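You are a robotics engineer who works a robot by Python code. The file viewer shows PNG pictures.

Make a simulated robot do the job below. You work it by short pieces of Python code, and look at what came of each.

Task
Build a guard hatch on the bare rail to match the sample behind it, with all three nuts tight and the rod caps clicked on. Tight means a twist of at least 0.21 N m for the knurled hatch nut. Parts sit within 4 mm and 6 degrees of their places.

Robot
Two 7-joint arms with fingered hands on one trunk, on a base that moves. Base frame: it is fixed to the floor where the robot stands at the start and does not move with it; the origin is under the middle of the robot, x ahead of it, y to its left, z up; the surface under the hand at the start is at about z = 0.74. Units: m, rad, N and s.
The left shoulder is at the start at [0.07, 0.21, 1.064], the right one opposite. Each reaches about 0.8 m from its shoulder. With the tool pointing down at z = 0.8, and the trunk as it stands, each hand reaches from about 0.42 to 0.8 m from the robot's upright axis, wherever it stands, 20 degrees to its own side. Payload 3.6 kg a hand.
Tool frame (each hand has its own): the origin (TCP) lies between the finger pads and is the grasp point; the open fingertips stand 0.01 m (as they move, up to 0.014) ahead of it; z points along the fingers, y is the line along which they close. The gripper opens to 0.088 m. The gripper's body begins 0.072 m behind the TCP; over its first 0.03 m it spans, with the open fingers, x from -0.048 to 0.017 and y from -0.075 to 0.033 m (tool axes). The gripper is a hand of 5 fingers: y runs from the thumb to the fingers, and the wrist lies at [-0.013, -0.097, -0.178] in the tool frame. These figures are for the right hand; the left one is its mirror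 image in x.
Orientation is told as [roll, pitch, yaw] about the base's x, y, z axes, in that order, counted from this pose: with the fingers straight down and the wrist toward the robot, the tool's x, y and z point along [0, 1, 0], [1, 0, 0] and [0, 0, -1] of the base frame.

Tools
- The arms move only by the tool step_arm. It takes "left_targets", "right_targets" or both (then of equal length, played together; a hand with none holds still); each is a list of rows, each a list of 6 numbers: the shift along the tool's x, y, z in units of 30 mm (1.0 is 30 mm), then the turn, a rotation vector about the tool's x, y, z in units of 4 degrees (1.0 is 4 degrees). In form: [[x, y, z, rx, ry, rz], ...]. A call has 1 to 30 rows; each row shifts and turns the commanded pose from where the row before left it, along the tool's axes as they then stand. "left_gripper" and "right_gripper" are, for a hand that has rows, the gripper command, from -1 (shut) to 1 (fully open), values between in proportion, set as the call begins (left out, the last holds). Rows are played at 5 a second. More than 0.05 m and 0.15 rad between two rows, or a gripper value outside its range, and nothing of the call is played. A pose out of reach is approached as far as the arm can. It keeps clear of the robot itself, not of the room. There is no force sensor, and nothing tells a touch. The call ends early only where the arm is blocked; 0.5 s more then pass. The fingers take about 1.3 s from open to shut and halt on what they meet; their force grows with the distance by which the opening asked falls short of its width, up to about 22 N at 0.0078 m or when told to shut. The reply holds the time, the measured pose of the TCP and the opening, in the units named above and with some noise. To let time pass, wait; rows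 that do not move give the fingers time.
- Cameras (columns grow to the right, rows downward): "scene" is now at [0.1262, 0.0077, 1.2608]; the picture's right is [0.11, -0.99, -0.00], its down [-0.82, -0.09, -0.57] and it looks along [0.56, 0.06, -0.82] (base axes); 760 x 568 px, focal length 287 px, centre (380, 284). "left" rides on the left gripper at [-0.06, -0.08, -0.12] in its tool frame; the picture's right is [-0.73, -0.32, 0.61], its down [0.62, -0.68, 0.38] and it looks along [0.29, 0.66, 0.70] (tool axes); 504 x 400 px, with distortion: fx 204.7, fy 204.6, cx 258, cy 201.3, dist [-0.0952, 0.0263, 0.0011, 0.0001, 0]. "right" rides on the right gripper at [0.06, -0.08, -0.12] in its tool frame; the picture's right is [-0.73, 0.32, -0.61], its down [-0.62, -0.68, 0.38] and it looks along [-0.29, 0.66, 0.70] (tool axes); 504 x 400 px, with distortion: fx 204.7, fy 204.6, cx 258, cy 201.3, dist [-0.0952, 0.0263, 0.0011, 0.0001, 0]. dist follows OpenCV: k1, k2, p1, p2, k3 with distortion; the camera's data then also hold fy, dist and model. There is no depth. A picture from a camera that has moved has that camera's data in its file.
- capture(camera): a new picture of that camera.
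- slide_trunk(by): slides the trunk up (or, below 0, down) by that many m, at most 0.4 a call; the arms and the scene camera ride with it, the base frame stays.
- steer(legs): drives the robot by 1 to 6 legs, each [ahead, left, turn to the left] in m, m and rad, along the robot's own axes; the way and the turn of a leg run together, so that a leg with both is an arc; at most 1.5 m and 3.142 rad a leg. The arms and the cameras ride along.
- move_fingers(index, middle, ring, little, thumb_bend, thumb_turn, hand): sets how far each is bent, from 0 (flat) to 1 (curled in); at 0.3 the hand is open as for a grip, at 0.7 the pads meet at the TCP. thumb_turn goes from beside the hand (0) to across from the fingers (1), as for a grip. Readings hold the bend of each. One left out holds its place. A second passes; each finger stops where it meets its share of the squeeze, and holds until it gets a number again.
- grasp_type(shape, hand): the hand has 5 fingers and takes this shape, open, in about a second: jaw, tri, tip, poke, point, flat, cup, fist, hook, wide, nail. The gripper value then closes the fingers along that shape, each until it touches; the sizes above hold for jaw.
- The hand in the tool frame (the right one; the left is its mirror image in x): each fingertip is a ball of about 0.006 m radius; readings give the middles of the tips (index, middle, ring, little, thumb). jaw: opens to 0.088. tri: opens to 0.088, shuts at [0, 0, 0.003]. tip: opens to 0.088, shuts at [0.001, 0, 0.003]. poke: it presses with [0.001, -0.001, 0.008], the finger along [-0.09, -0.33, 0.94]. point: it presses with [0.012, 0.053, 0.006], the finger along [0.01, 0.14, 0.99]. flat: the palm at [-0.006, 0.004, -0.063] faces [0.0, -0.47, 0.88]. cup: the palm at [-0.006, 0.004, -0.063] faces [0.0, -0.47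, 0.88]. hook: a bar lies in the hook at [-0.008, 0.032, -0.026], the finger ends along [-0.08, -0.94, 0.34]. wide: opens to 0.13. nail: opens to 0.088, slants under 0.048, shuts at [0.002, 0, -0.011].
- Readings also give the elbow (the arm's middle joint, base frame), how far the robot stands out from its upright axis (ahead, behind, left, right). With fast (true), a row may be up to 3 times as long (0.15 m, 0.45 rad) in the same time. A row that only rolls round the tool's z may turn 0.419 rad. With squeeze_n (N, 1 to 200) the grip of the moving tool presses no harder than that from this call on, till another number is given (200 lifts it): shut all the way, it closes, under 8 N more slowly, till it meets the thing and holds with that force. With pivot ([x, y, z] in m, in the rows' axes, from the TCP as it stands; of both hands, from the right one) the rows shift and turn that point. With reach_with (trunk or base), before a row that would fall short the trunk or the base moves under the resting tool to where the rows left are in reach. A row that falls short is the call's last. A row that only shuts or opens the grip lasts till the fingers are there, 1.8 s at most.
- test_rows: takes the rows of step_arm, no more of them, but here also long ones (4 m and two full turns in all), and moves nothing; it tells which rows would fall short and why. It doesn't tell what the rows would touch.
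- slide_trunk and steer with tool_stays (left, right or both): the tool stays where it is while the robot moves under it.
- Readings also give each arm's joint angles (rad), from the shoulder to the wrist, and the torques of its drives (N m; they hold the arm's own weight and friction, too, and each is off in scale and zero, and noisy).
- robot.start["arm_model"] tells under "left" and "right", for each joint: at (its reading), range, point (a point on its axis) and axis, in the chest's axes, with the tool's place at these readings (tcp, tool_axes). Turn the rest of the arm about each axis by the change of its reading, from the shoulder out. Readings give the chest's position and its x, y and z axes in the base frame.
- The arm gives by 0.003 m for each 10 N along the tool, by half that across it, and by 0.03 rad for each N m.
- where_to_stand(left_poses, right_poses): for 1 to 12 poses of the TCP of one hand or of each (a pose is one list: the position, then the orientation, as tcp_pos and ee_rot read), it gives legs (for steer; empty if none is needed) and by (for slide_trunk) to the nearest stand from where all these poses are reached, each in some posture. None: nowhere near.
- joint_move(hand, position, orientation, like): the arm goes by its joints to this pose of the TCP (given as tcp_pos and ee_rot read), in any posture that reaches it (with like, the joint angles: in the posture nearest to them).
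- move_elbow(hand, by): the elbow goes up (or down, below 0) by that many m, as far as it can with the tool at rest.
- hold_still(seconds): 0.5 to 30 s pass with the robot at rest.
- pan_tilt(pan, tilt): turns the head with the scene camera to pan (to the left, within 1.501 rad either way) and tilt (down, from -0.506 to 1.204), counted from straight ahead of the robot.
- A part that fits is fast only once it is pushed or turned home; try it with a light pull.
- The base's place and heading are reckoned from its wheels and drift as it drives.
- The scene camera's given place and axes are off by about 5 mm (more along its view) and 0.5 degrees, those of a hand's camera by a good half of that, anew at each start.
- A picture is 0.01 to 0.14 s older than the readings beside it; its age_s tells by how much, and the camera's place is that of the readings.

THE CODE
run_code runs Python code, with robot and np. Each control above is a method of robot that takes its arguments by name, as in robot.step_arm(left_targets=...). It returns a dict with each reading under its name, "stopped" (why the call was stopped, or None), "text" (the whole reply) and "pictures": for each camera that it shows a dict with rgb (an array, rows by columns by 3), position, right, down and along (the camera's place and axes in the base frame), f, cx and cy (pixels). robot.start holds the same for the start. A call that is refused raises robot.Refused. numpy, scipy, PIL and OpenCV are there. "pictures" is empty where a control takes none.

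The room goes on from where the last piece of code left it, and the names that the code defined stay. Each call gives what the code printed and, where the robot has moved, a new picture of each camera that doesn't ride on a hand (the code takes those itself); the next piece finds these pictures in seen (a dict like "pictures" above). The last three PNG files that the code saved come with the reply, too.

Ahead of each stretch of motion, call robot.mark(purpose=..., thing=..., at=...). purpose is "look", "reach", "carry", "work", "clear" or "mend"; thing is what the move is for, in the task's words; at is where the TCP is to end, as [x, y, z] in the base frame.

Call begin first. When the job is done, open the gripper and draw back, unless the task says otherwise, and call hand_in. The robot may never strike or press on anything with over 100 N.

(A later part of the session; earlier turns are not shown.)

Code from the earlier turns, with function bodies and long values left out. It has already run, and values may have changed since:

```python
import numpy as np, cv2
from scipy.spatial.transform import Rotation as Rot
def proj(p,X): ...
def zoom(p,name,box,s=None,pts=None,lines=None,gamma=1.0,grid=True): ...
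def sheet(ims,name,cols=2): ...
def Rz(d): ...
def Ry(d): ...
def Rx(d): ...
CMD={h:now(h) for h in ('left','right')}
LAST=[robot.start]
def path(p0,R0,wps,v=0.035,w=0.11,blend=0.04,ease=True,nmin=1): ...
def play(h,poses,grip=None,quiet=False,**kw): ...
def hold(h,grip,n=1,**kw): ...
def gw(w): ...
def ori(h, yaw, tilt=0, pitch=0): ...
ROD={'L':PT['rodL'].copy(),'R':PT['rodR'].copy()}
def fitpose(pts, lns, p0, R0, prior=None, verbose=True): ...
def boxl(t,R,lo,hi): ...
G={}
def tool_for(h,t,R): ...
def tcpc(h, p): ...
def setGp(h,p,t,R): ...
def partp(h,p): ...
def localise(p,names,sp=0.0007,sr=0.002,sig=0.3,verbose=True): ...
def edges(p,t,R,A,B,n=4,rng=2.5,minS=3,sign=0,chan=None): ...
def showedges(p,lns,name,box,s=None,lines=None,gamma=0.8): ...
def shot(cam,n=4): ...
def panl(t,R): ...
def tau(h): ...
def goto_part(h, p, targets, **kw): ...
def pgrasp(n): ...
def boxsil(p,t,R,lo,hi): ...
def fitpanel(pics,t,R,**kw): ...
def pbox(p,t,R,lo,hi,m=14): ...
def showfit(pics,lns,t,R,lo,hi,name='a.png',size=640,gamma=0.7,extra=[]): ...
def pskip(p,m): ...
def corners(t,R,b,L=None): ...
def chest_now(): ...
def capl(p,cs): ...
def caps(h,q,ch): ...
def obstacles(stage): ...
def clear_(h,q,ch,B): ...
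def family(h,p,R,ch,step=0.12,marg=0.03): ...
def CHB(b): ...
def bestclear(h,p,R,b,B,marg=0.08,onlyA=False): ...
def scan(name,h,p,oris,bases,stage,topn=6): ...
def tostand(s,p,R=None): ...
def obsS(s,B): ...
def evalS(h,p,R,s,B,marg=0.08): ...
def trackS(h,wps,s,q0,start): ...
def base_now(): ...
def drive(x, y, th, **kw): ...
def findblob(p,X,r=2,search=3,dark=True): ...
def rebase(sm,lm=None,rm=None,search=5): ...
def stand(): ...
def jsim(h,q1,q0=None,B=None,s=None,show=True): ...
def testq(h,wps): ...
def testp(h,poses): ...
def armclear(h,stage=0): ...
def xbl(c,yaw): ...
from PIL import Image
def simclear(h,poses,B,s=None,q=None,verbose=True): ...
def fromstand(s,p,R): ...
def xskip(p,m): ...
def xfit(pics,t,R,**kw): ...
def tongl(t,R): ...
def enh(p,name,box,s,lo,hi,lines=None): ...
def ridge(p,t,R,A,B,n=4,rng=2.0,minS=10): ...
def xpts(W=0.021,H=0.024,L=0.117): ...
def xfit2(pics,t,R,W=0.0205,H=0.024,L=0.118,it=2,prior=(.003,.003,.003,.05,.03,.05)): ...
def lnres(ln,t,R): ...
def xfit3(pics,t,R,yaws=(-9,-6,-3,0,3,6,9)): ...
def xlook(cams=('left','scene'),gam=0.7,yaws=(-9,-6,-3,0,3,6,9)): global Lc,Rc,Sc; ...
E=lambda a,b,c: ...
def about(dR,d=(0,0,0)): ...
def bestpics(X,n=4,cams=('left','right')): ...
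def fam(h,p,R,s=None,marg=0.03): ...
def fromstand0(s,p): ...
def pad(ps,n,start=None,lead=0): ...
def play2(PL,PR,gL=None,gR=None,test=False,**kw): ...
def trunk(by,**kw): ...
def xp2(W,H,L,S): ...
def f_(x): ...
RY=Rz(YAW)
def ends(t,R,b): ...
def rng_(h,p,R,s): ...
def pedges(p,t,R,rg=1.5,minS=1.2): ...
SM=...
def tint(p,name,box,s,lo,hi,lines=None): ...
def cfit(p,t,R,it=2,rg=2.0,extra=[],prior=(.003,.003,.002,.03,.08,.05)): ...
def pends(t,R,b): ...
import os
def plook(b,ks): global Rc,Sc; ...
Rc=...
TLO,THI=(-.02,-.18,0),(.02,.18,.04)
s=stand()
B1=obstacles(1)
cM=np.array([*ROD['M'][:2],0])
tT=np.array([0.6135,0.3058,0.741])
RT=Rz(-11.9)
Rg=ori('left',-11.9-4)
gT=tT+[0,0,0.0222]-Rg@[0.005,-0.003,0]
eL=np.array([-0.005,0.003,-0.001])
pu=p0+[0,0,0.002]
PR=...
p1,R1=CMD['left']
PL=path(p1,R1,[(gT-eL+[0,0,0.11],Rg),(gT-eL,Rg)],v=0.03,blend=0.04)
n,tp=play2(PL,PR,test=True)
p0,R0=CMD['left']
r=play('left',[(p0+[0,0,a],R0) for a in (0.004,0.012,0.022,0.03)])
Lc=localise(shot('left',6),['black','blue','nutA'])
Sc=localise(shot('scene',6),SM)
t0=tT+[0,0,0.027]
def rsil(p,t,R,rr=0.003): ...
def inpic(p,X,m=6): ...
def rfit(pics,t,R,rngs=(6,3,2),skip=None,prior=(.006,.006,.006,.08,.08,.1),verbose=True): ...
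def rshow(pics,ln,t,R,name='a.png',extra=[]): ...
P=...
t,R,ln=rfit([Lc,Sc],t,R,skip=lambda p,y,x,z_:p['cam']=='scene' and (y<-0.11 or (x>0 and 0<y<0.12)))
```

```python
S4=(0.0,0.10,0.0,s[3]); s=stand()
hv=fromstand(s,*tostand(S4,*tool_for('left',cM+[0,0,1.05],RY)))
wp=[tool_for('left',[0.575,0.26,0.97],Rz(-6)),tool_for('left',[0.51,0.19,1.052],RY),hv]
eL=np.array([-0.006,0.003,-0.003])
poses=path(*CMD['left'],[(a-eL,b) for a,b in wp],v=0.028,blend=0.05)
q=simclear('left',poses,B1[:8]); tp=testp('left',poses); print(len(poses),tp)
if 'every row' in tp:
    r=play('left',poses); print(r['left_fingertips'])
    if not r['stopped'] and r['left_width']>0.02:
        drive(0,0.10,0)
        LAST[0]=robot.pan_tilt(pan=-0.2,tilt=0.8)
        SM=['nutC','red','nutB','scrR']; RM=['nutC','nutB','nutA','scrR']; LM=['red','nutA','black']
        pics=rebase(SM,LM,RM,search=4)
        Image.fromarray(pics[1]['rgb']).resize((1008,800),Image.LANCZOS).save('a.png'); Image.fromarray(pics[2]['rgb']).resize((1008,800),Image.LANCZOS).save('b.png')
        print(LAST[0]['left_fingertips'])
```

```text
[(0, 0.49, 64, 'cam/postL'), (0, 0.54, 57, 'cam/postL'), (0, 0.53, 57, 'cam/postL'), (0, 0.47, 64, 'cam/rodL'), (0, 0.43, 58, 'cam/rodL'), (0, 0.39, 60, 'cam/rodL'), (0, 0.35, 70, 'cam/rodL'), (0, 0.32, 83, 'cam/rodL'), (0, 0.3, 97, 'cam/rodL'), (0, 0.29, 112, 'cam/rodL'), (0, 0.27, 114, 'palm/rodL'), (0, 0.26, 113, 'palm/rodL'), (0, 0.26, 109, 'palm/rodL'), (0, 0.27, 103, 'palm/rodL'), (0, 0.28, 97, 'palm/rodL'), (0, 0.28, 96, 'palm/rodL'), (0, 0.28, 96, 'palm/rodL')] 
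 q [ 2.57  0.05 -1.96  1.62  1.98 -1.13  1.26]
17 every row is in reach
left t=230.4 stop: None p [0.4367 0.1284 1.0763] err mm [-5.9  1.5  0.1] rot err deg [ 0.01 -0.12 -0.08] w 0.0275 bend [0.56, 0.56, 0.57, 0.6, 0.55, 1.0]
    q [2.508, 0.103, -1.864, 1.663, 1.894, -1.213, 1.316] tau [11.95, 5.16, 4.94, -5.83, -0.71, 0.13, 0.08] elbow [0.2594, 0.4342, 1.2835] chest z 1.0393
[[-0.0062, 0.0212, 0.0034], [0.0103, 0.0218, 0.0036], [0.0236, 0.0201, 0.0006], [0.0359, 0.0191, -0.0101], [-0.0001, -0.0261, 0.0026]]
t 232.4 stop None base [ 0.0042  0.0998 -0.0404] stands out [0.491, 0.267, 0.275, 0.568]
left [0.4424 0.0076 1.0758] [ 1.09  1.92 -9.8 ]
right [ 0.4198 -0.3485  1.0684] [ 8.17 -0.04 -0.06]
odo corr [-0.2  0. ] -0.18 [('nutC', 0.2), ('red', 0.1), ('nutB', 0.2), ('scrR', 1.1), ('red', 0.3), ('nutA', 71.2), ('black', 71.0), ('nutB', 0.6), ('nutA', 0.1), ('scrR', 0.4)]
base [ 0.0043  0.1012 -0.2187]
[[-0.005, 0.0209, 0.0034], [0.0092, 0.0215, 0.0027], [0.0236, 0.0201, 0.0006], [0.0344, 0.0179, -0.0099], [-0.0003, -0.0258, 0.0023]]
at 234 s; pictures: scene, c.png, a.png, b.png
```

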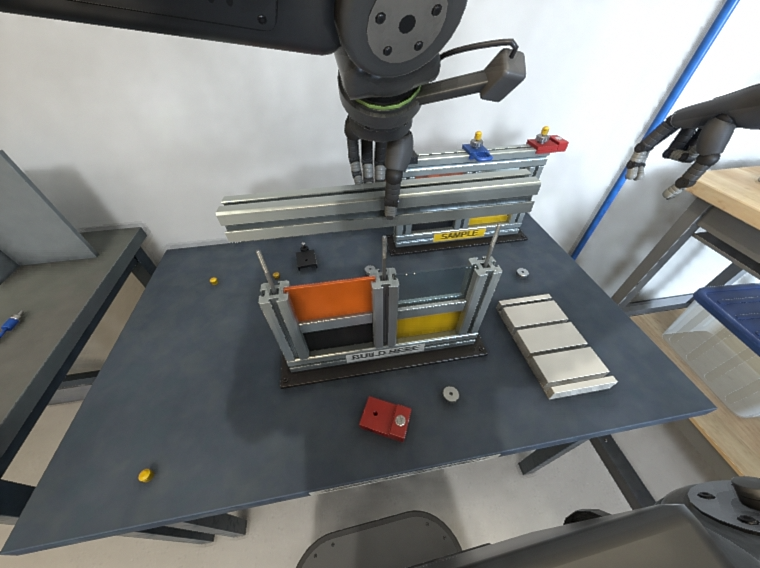

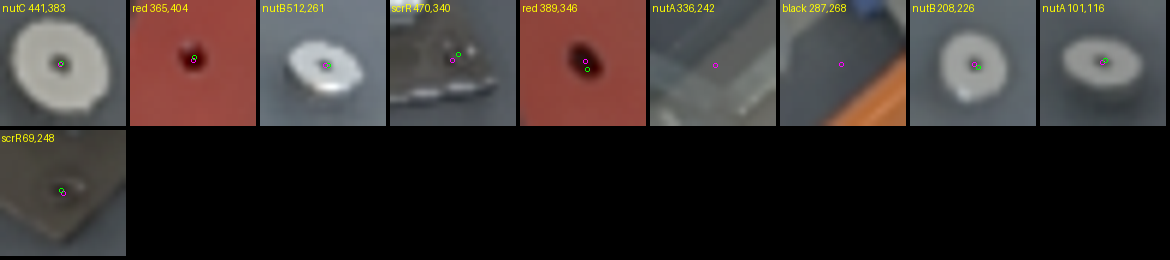

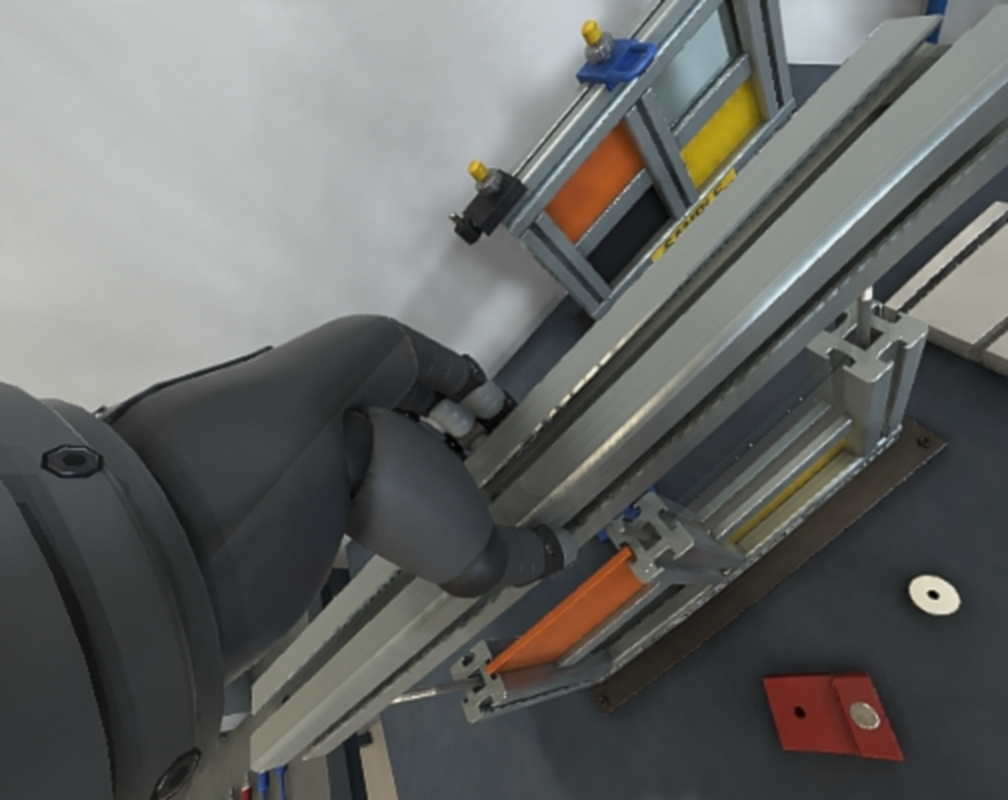

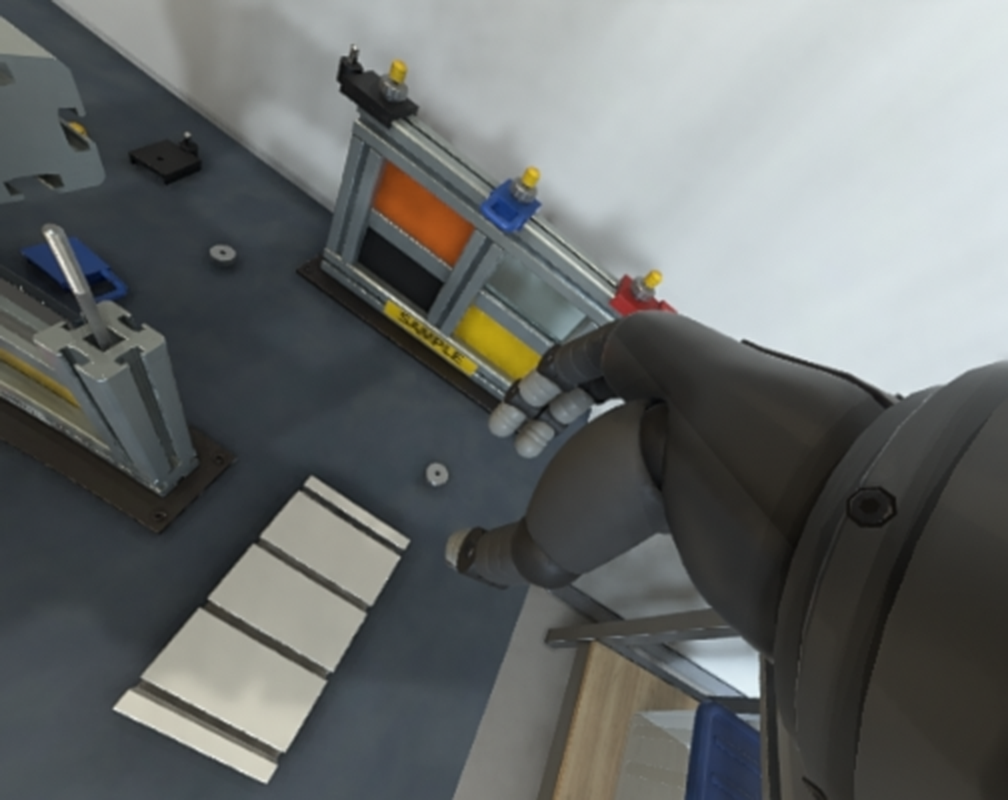

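```python
LM=['red','nutC','scrL','scrR']; RM=['nutB','nutA','scrR','black','scrR2']; SM=['nutC','red','nutB','black']
pics=rebase(SM,['red','nutC'],['nutB','nutA','scrR'],search=3)
def rskip(p,y,x,z_): return False
def rlook(show=True,rngs=(6,3,2)):
    global Lc,Sc,Rc
    Lc=localise(shot('left',6),LM); Sc=localise(shot('scene',6),SM); Rc=localise(shot('right',6),RM)
    t,R=partp('left',Lc); print(LAST[0]['left_fingertips'])
    t,R,ln=rfit([Lc,Sc],t,R,rngs=rngs,skip=rskip)
    for k,y_ in (('L',.16),('M',0),('R',-.16)):
        a=RY.T@(t+R@[0,y_,0.004]-np.array([*ROD[k][:2],1.0244+0.004])); print(k,'hole-rod dx %.1f dy %.1f, bottom over tip %.1f'%tuple(a*1000))
    if show:
        rods=[np.linspace([*ROD[k][:2],0.95],[*ROD[k][:2],1.0244],4) for k in 'LMR']
        rshow([Lc,Sc],ln,t,R,extra=rods)
        zoom(Rc,'b.png',(0,0,120,220),5,gamma=0.7,lines=boxl(t,R,TLO,THI)[:0]+[t+np.array([[-.02,-.18,0],[.02,-.18,0],[.02,-.18,.04],[-.02,-.18,.04],[-.02,-.18,0]])@R.T,t+np.array([[-.004,-.18,0],[-.004,-.18,.007],[.004,-.18,.007],[.004,-.18,0]])@R.T]+rods[2:])
    return t,R
t,R=rlook()
```

```text
odo corr [ 0. -0.] -0.0 [('nutC', 0.0), ('red', 0.2), ('nutB', 0.1), ('black', 0.1), ('red', 0.3), ('nutC', 0.1), ('nutB', 0.6), ('nutA', 0.1), ('scrR', 0.4)]
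base [ 0.0043  0.1012 -0.2187]
loc left 4 [-0.5 -0.   2.3] [0.04 0.08 0.02] res [0.  0.2 1.3 1.2]
loc scene 4 [ 0.2 -0.2 -0. ] [-0.04 -0.03  0.02] res [0.1 0.2 0.  0.1]
loc right 5 [ 0.3 -0.   0.5] [ 0.02 -0.08 -0.03] res [0.6 0.2 0.3 0.2 0.5]
part [0.4342 0.0148 1.0547] [ 0.07 -0.03 -2.86]
[[-0.005, 0.0209, 0.0034], [0.0092, 0.0215, 0.0027], [0.0236, 0.0201, 0.0006], [0.0344, 0.0179, -0.0099], [-0.0003, -0.0258, 0.0023]]
pose [0.4346 0.0161 1.0525] rpy [-1.53  0.32 -4.91] sd [0.2 0.3 0.2] [0.09 0.32 0.08] 
 res [-0.  -0.4 -0.3 -0.  -0.3 -0.2  0.2  0.1 -0.1 -0.1  0.2  0.2  0.  -0.   0.5  0.1  0.1 -1.   0.5  0.3  0.2  0.5  0.4  0.3  0.9 -1.1 -0.8 -0.1 -0.2  0.   0.7
 -0.4  0.8  0.2 -0.4  1.5 -0.2 -0.5  1.1 -0.2 -0.5  1.2  0.  -0.7 -0.4  0.3 -0.5 -0.3 -0.3  0.1 -0.3 -0.5  0.  -0.5  0.  -0.5 -0.3 -0.2 -0.   0.  -0.   0.
  0.  -0.   0.   0.  -0.  -0.   0.  -0. ]
L hole-rod dx 7.1 dy 2.3, bottom over tip 23.9
M hole-rod dx 0.4 dy 2.1, bottom over tip 28.1
R hole-rod dx -6.3 dy 1.8, bottom over tip 32.4
at 234 s; pictures: c.png, a.png, b.png
```

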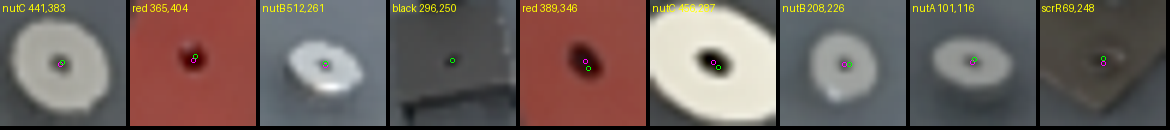

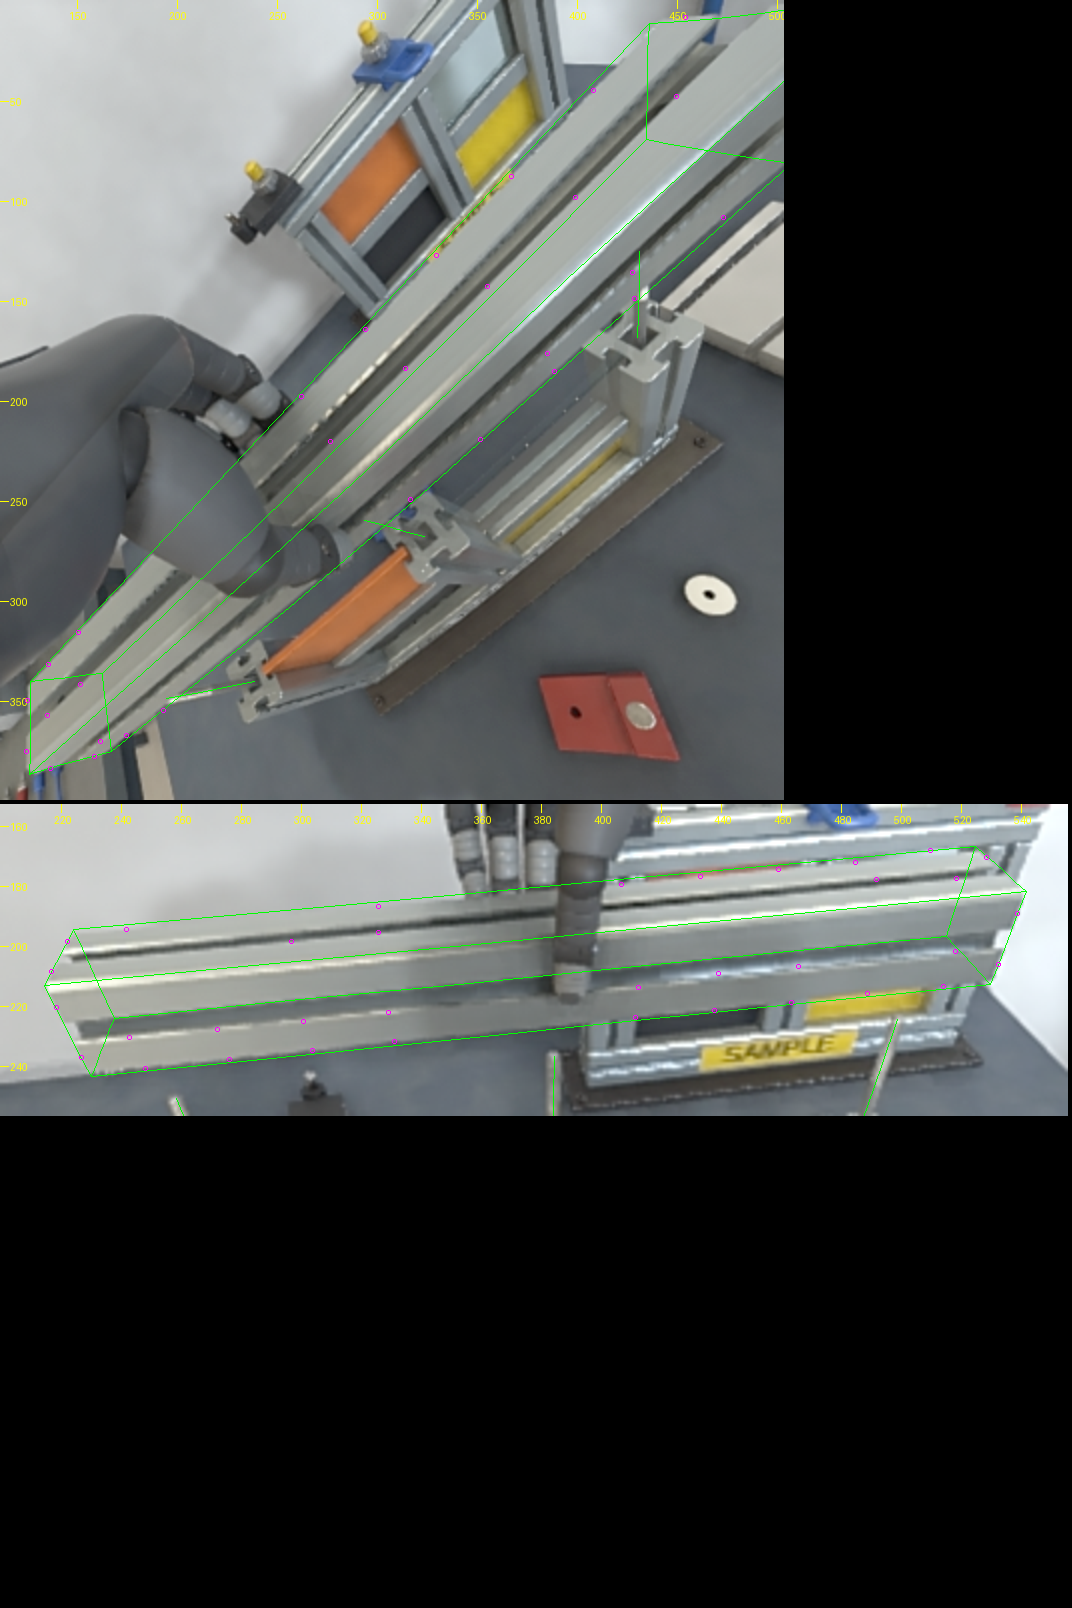

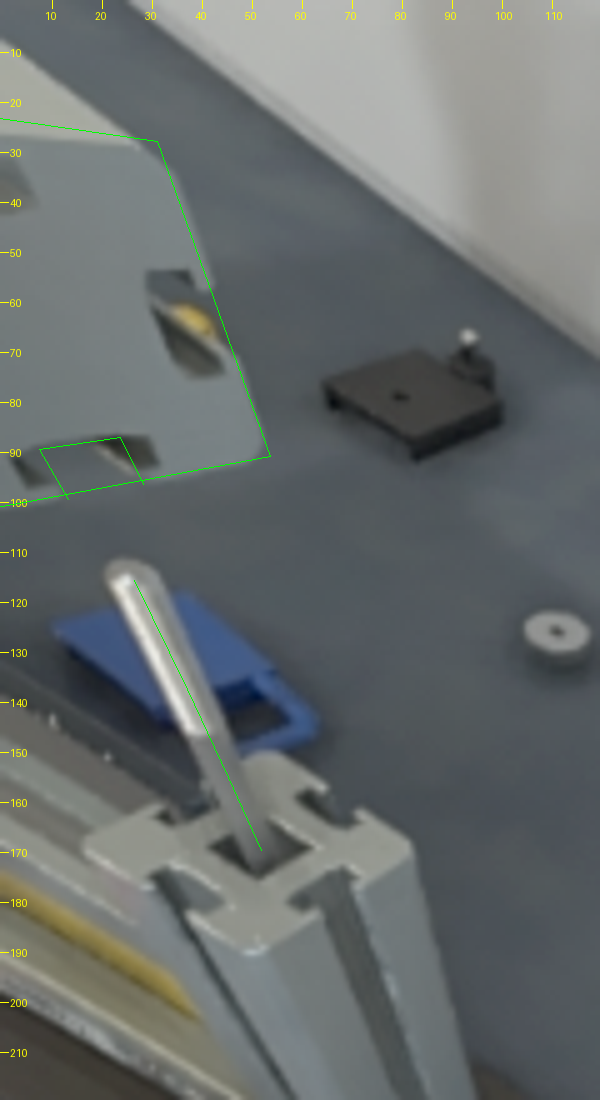

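```python
setGp('left',Lc,t,R); ZT=1.0244
goto_part('left',Lc,[(cM+[0,0,ZT+0.012],RY@Rx(0.5)),(cM+[0,0,ZT+0.006],RY@Rx(0.9))],v=0.006,w=0.02,blend=0.003)
t,R=rlook()
```

```text
left t=235.0 stop: None p [0.4355 0.0068 1.053 ] err mm [-6.4  2.  -0.4] rot err deg [-0.05  0.18  0.1 ] w 0.0272 bend [0.56, 0.56, 0.58, 0.6, 0.55, 1.0]
    q [2.499, 0.054, -1.894, 1.676, 1.868, -1.223, 1.386] tau [11.25, 5.59, 4.54, -5.86, -0.83, 0.11, 0.13] elbow [0.2643, 0.303, 1.2807] chest z 1.0397
loc left 4 [ 0.2 -0.   0.4] [ 0.1  -0.06  0.16] res [0.2 0.9 0.7 0.4]
loc scene 4 [ 0.3 -0.2 -0. ] [-0.05 -0.02  0.02] res [0.  0.2 0.  0.1]
loc right 5 [ 0.2 -0.3  0.6] [ 0.01 -0.1  -0.  ] res [0.5 0.1 0.4 0.3 1. ]
part [0.4335 0.0153 1.0286] [ 0.85  0.11 -2.2 ]
[[-0.005, 0.0209, 0.0034], [0.0092, 0.0215, 0.0027], [0.0236, 0.0201, 0.0006], [0.0358, 0.0197, -0.0102], [-0.0003, -0.0258, 0.0023]]
pose [0.432  0.0147 1.0287] rpy [ 1.4   6.5  -2.52] sd [0.3 0.3 0.3] [0.12 0.47 0.1 ] 
 res [ 0.5 -0.2 -0.1 -1.1 -0.3 -0.2  0.7 -0.5 -0.1  0.8 -0.4 -0.2 -0.1  0.5 -0.1 -0.8  0.4 -0.1 -0.7  0.1  0.   0.6  1.4  0.4  0.1 -0.8  0.4  1.5  1.   0.4  1.6
 -1.9 -2.2  0.4 -0.2  1.   0.1 -0.4  0.8  0.  -0.4  0.8 -0.1 -0.5  0.7  1.  -0.6 -1.7  0.5 -0.2 -0.1  1.5 -0.5  0.   0.   0.   0.1 -0.  -0.2 -0. ]
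L hole-rod dx -1.2 dy 0.7, bottom over tip 8.2
M hole-rod dx -1.7 dy 0.3, bottom over tip 4.3
R hole-rod dx -2.2 dy -0.1, bottom over tip 0.4
at 235 s; pictures: scene, a.png, b.png
```

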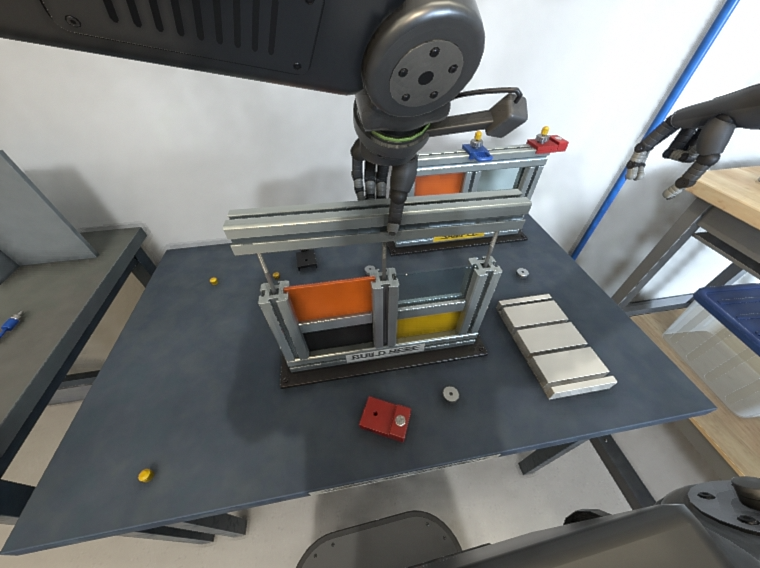

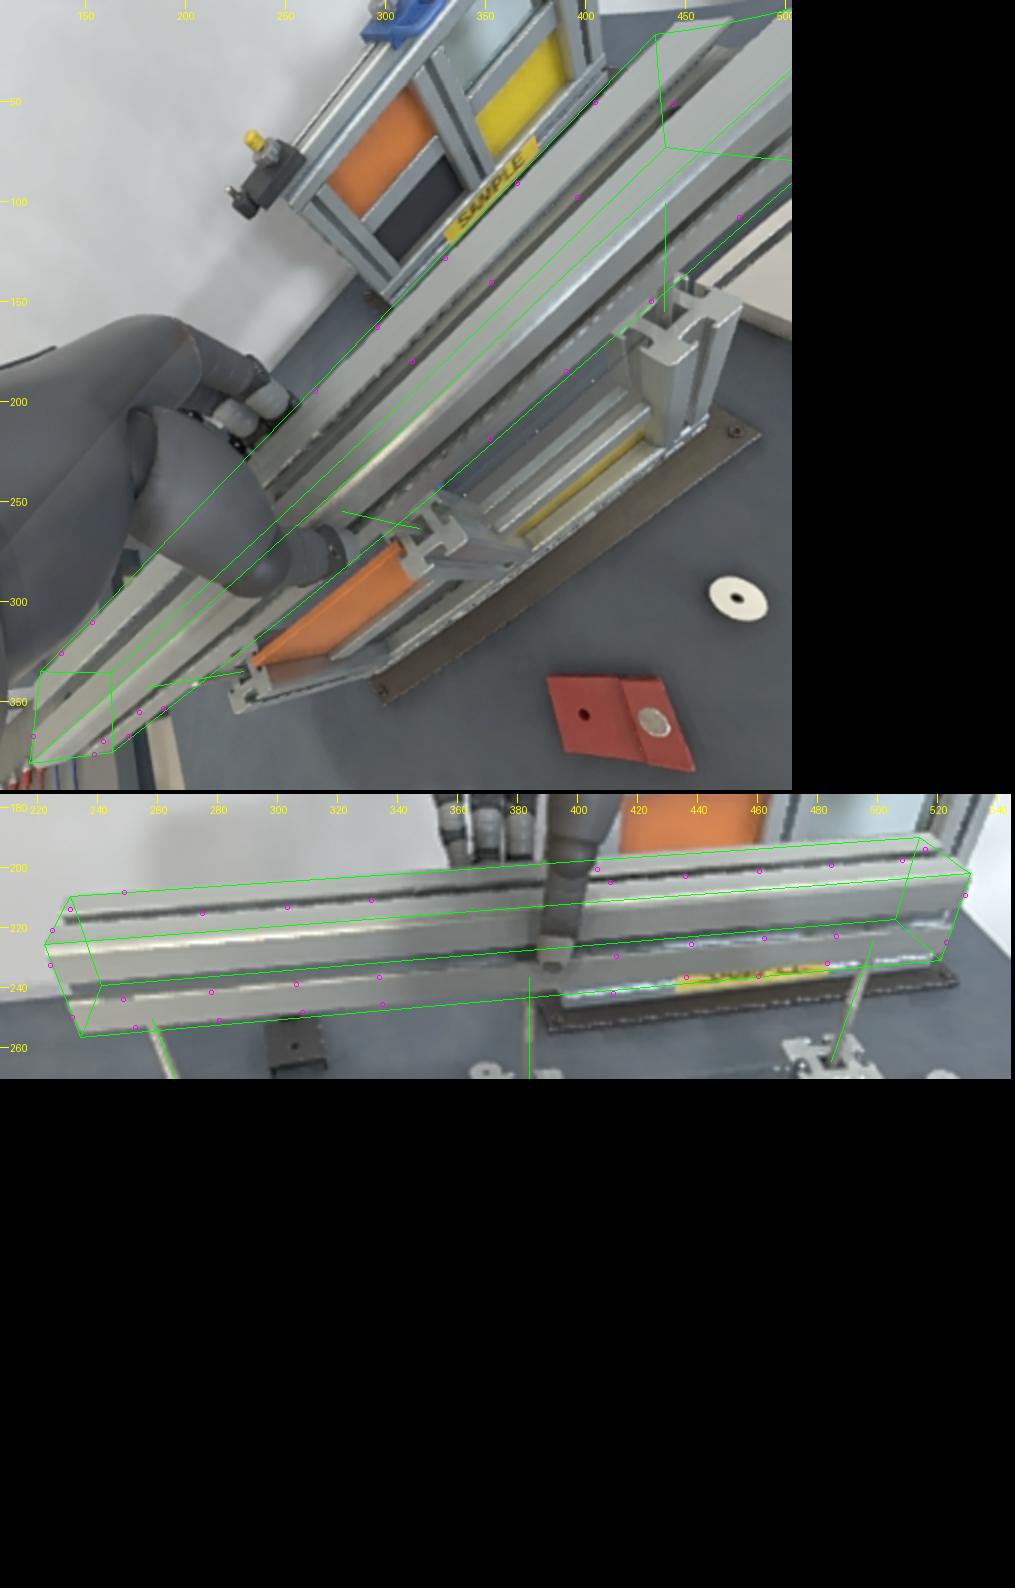

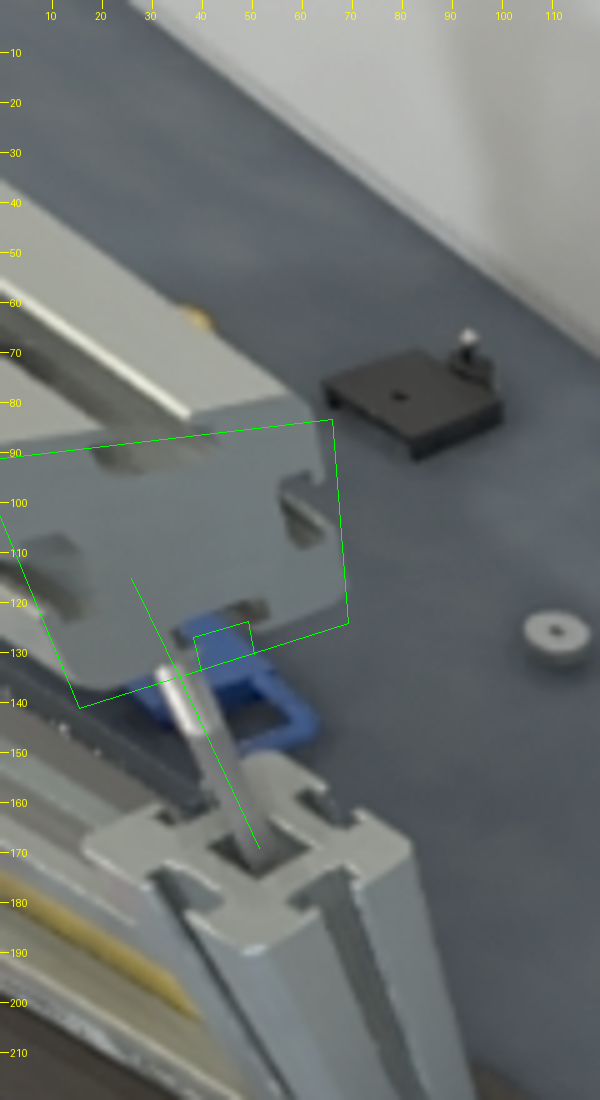

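```python
def endedges(p,t,R,rg):
    ln=[]
    for A,B in (((-0.015,0.04),(-0.006,0.04)),((0.006,0.04),(0.015,0.04)),((0.02,0.026),(0.02,0.035)),((0.02,0.005),(0.02,0.014)),((-0.015,0),(-0.006,0)),((0.006,0),(0.015,0)),((-0.02,0.005),(-0.02,0.014))):
        a=(A[0],-0.18,A[1]); b=(B[0],-0.18,B[1])
        if inpic(p,t+R@np.array(a),3) and inpic(p,t+R@np.array(b),3): ln+=edges(p,t,R,a,b,2,rng=rg,minS=4)
    if inpic(p,t+R@[0.004,-0.165,0.04],13): ln+=ridge(p,t,R,(0.0042,-0.178,0.0398),(0.0042,-0.165,0.0398),1,rng=rg,minS=8)
    return ln
def rfit2(t,R,verbose=True):
    best=None
    for dz_,dx_,dy_,dr in [(0,0,0,0),(0.002,0,0,0),(-0.002,0,0,0),(0,0,1,0),(0,0,-1,0),(0,0,0,0.8),(0,0,0,-0.8),(0.002,0,0,-0.8),(0,0,2,0),(0,0,-2,0)]:
        a,b=t+[dx_,0,dz_],Rz(dy_)@Rx(dr)@R
        for rg in (3,2,1.5):
            ln=rfit([Lc,Sc],a,b,rngs=(rg,rg),skip=rskip,prior=(1e-5,)*6,verbose=False)[2]+endedges(Rc,a,b,rg+1.5)
            a,b=fitpose([],ln,a,b,prior=(.003,.003,.003,.02,.01,.03),verbose=False)
        e=lnres(ln,a,b); sc=np.exp(-e**2/0.5).sum()
        if best is None or sc>best[0]: best=(sc,a,b,ln,e)
    sc,t,R,ln,e=best; print('fit',t,np.round(Rot.from_matrix(R).as_euler('xyz',degrees=True),2),'score %.1f of %d'%(sc,len(ln)),np.round(e[-12:],1))
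    return t,R,ln
def rrep(t,R,ln):
    for k,y_ in (('L',.16),('M',0),('R',-.16)):
        a=RY.T@(t+R@[0,y_,0.004]-np.array([*ROD[k][:2],1.0244+0.004])); print(k,'hole-rod dx %.1f dy %.1f, bottom over tip %.1f'%tuple(a*1000))
    rods=[np.linspace([*ROD[k][:2],0.95],[*ROD[k][:2],1.0244],4) for k in 'LMR']
    rshow([Lc,Sc],[l for l in ln if l[0] is not Rc],t,R,extra=rods)
    zoom(Rc,'b.png',(0,40,120,220),6,gamma=0.7,lines=[t+np.array([[-.02,-.18,0],[.02,-.18,0],[.02,-.18,.04],[-.02,-.18,.04],[-.02,-.18,0]])@R.T,t+np.array([[-.004,-.18,0],[-.004,-.18,.007],[.004,-.18,.007],[.004,-.18,0]])@R.T]+rods[2:])
def rshow(pics,ln,t,R,name='a.png',extra=[]):
    ims=[]
    for p in pics:
        b=np.array(pbox(p,t,R,TLO,THI)); b=[max(b[0],0),max(b[1],0),min(b[2],p['rgb'].shape[1]),min(b[3],p['rgb'].shape[0])]
        ims.append(showedges(p,ln,'tmp.png',b,2 if p['cam']=='left' else 4,boxl(t,R,TLO,THI)+extra,0.7).copy())
    os.remove('tmp.png'); o=Image.new('RGB',(max(i.width for i in ims),sum(i.height for i in ims))); y=0
    for i in ims: o.paste(i,(0,y)); y+=i.height
    o.save(name)
t,R=partp('left',Lc); t,R,ln=rfit2(t,R); rrep(t,R,ln)
```

```text
part [0.4335 0.0153 1.0286] [ 0.85  0.11 -2.2 ]
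fit [0.4325 0.0144 1.031 ] [ 1.    2.11 -2.67] score 57.8 of 75 [-0.  -0.1  0.1  0.1  0.3  0.3  0.2 -0.2 -0.2 -0.2 -0.8  0.5]
L hole-rod dx -0.9 dy 0.5, bottom over tip 9.3
M hole-rod dx -1.5 dy 0.1, bottom over tip 6.6
R hole-rod dx -2.1 dy -0.4, bottom over tip 3.8
at 235 s; pictures: a.png, b.png
```

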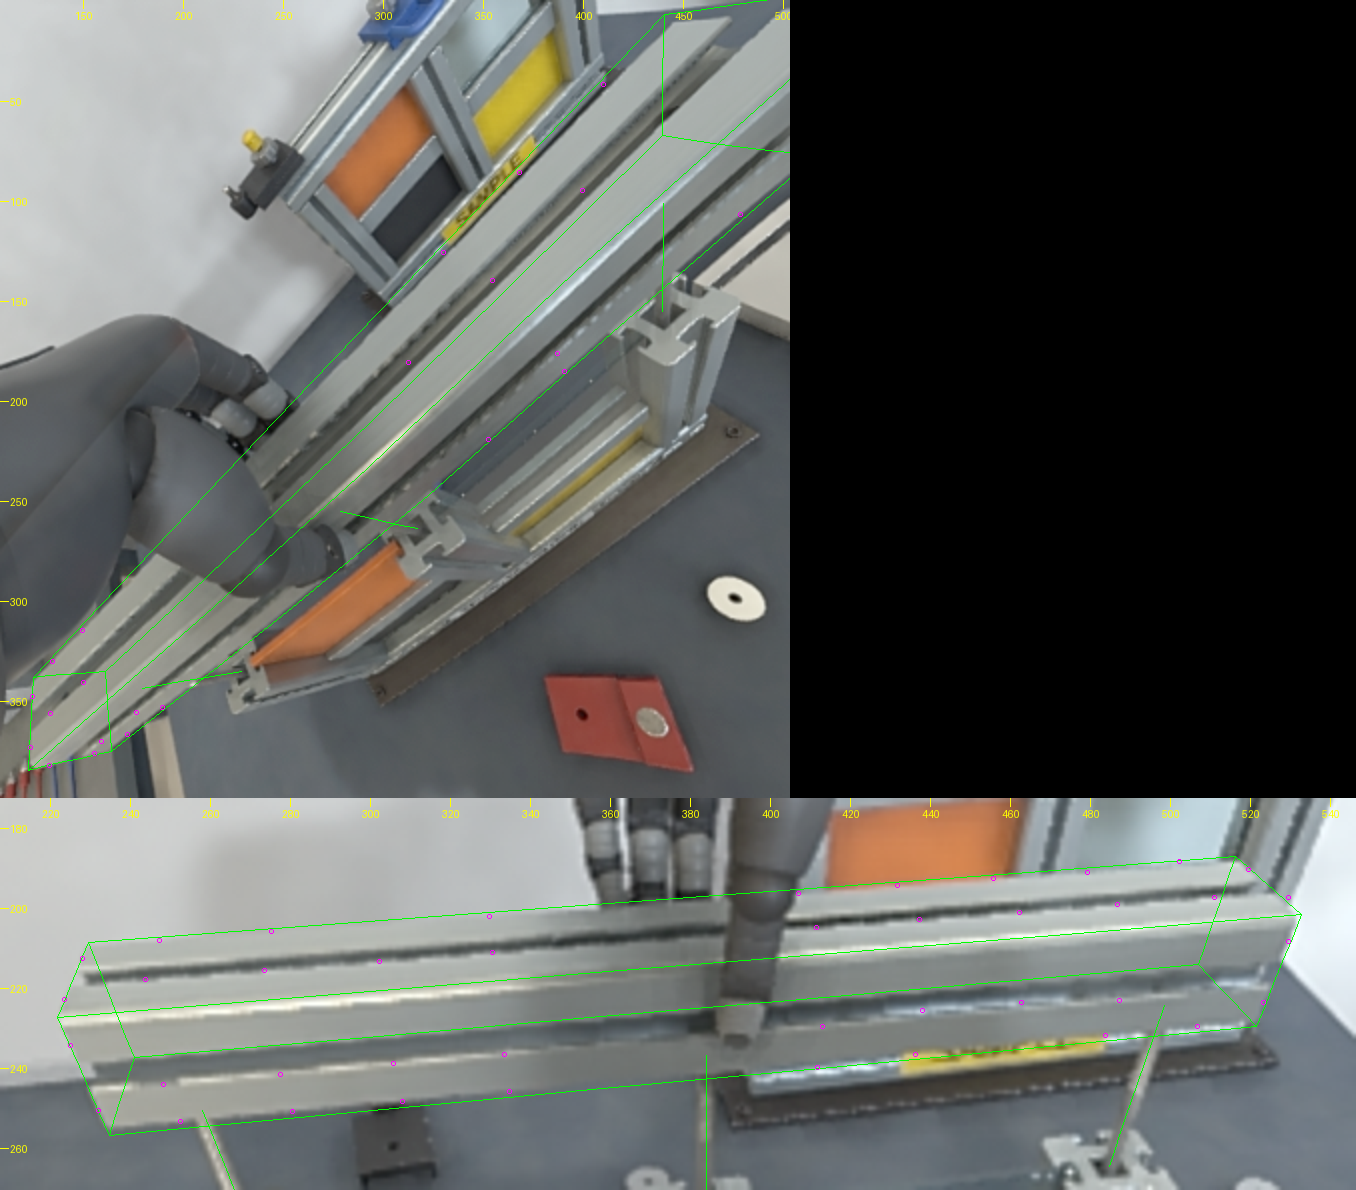

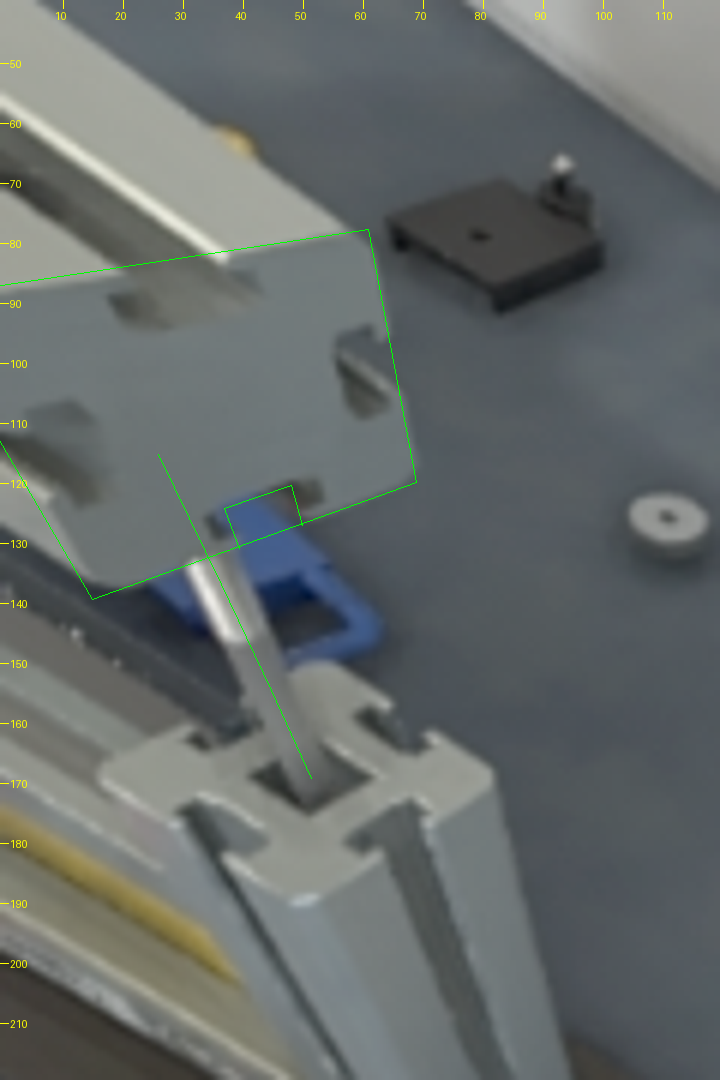

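```python
setGp('left',Lc,t,R)
goto_part('left',Lc,[(cM+[0,0,ZT+0.0045],RY@Ry(0.5)@Rx(0.9)),(cM+[0,0,ZT-0.0035],RY@Ry(0.5)@Rx(0.5))],v=0.003,w=0.02,blend=0.001)
def rlook():
    global Lc,Sc,Rc
    Lc=localise(shot('left',6),LM,verbose=False); Sc=localise(shot('scene',6),SM,verbose=False); Rc=localise(shot('right',6),RM,verbose=False)
    t,R=partp('left',Lc); print(LAST[0]['left_fingertips'])
    t,R,ln=rfit2(t,R); rrep(t,R,ln); return t,R
t,R=rlook()
```

```text
left t=236.7 stop: None p [0.4363 0.0072 1.0425] err mm [-6.5  2.5 -1. ] rot err deg [ 0.12  0.16 -0.05] w 0.0272 bend [0.56, 0.56, 0.58, 0.6, 0.55, 1.0]
    q [2.501, 0.052, -1.908, 1.719, 1.822, -1.19, 1.442] tau [12.07, 5.52, 4.6, -5.76, -0.82, 0.05, 0.13] elbow [0.2643, 0.303, 1.2807] chest z 1.0397
part [0.4339 0.0144 1.0205] [ 0.63  0.49 -2.63]
[[-0.005, 0.0209, 0.0034], [0.01, 0.021, 0.0034], [0.0236, 0.0201, 0.0006], [0.0358, 0.0197, -0.0102], [-0.0003, -0.0258, 0.0023]]
fit [0.4339 0.0142 1.0206] [ 0.97 -0.19 -2.65] score 58.9 of 76 [-0.  -0.1  0.2  0.2  0.2  0.2  1.4 -0.5 -0.2 -0.3 -0.6  0.5]
L hole-rod dx 0.2 dy 0.4, bottom over tip -1.1
M hole-rod dx -0.2 dy -0.1, bottom over tip -3.8
R hole-rod dx -0.7 dy -0.5, bottom over tip -6.5
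at 237 s; pictures: scene, a.png, b.png
```

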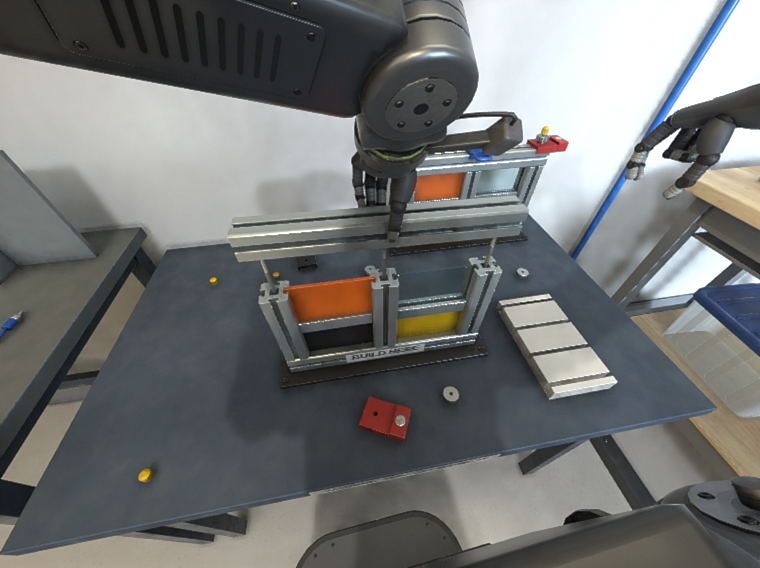

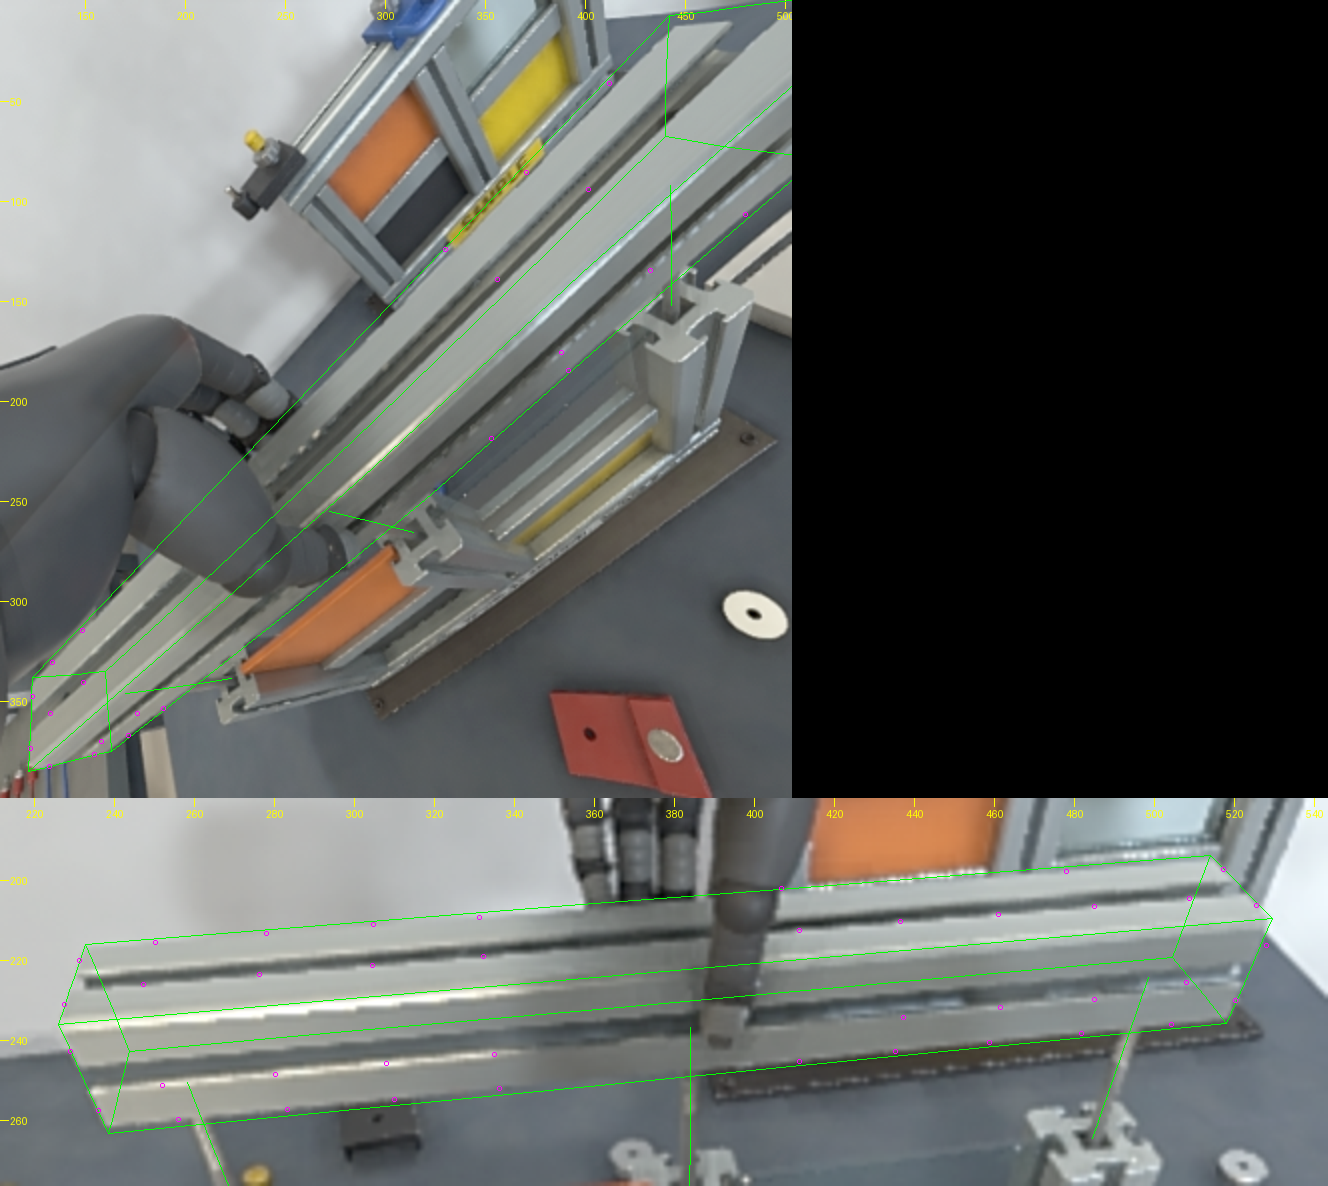

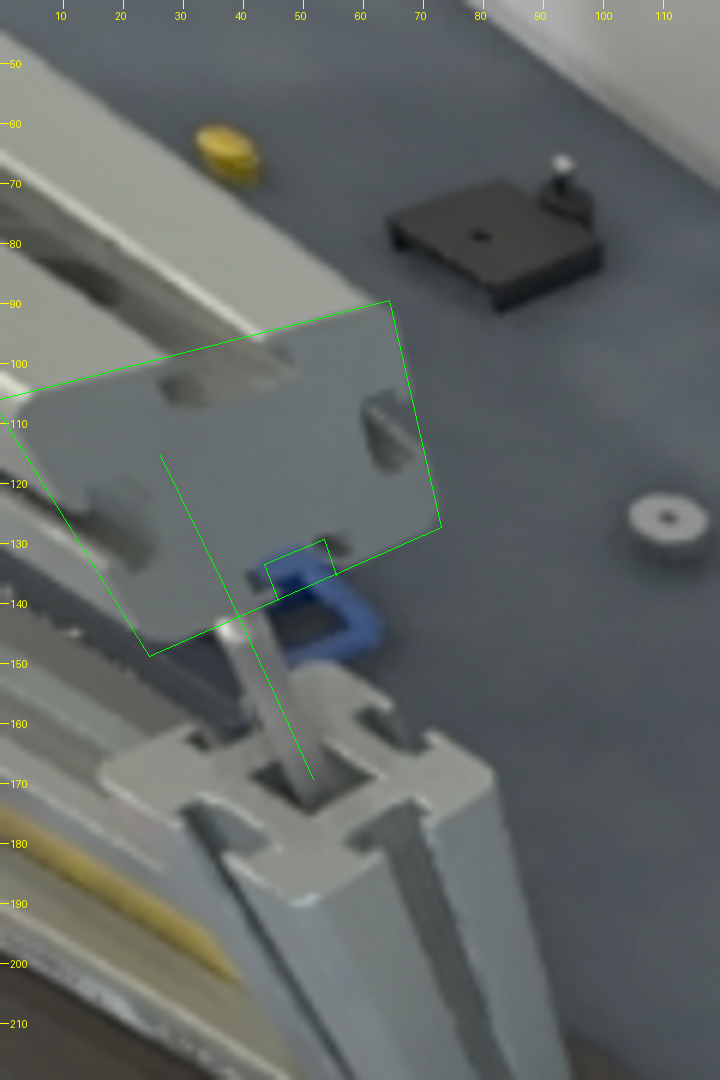

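```python
setGp('left',Lc,t,R)
p0,R0=CMD['left']; d_=np.array([0.0002,0.0002,0])
play('left',[(p0+d_+[0,0,a],Rx(b)@R0) for a,b in ((-0.002,-0.1),(-0.0045,-0.3),(-0.007,-0.5),(-0.010,-0.7),(-0.013,-0.8))])
t,R=rlook()
```

```text
left t=238.3 stop: None p [0.4367 0.0066 1.031 ] err mm [-6.4  1.6  0.5] rot err deg [ 0.29 -0.15 -0.16] w 0.0272 bend [0.56, 0.56, 0.58, 0.61, 0.55, 1.0]
    q [2.487, 0.054, -1.923, 1.756, 1.787, -1.161, 1.487] tau [11.26, 4.67, 4.4, -6.1, -0.87, 0.05, 0.11] elbow [0.2689, 0.3036, 1.2792] chest z 1.0397
part [0.4346 0.0138 1.0086] [ 0.44 -0.54 -2.77]
[[-0.005, 0.0209, 0.0034], [0.01, 0.021, 0.0034], [0.0236, 0.0201, 0.0006], [0.035, 0.0182, -0.01], [-0.0003, -0.0258, 0.0023]]
fit [0.4351 0.0141 1.007 ] [-0.54 -1.72 -2.49] score 71.4 of 83 [-0.1 -0.1  0.4  0.4  0.2  0.3 -0.2 -0.2 -0.  -0.  -0.9  0.9]
L hole-rod dx 1.0 dy 0.5, bottom over tip -18.9
M hole-rod dx 0.9 dy 0.0, bottom over tip -17.4
R hole-rod dx 0.9 dy -0.5, bottom over tip -15.9
at 238 s; pictures: scene, a.png, b.png
```

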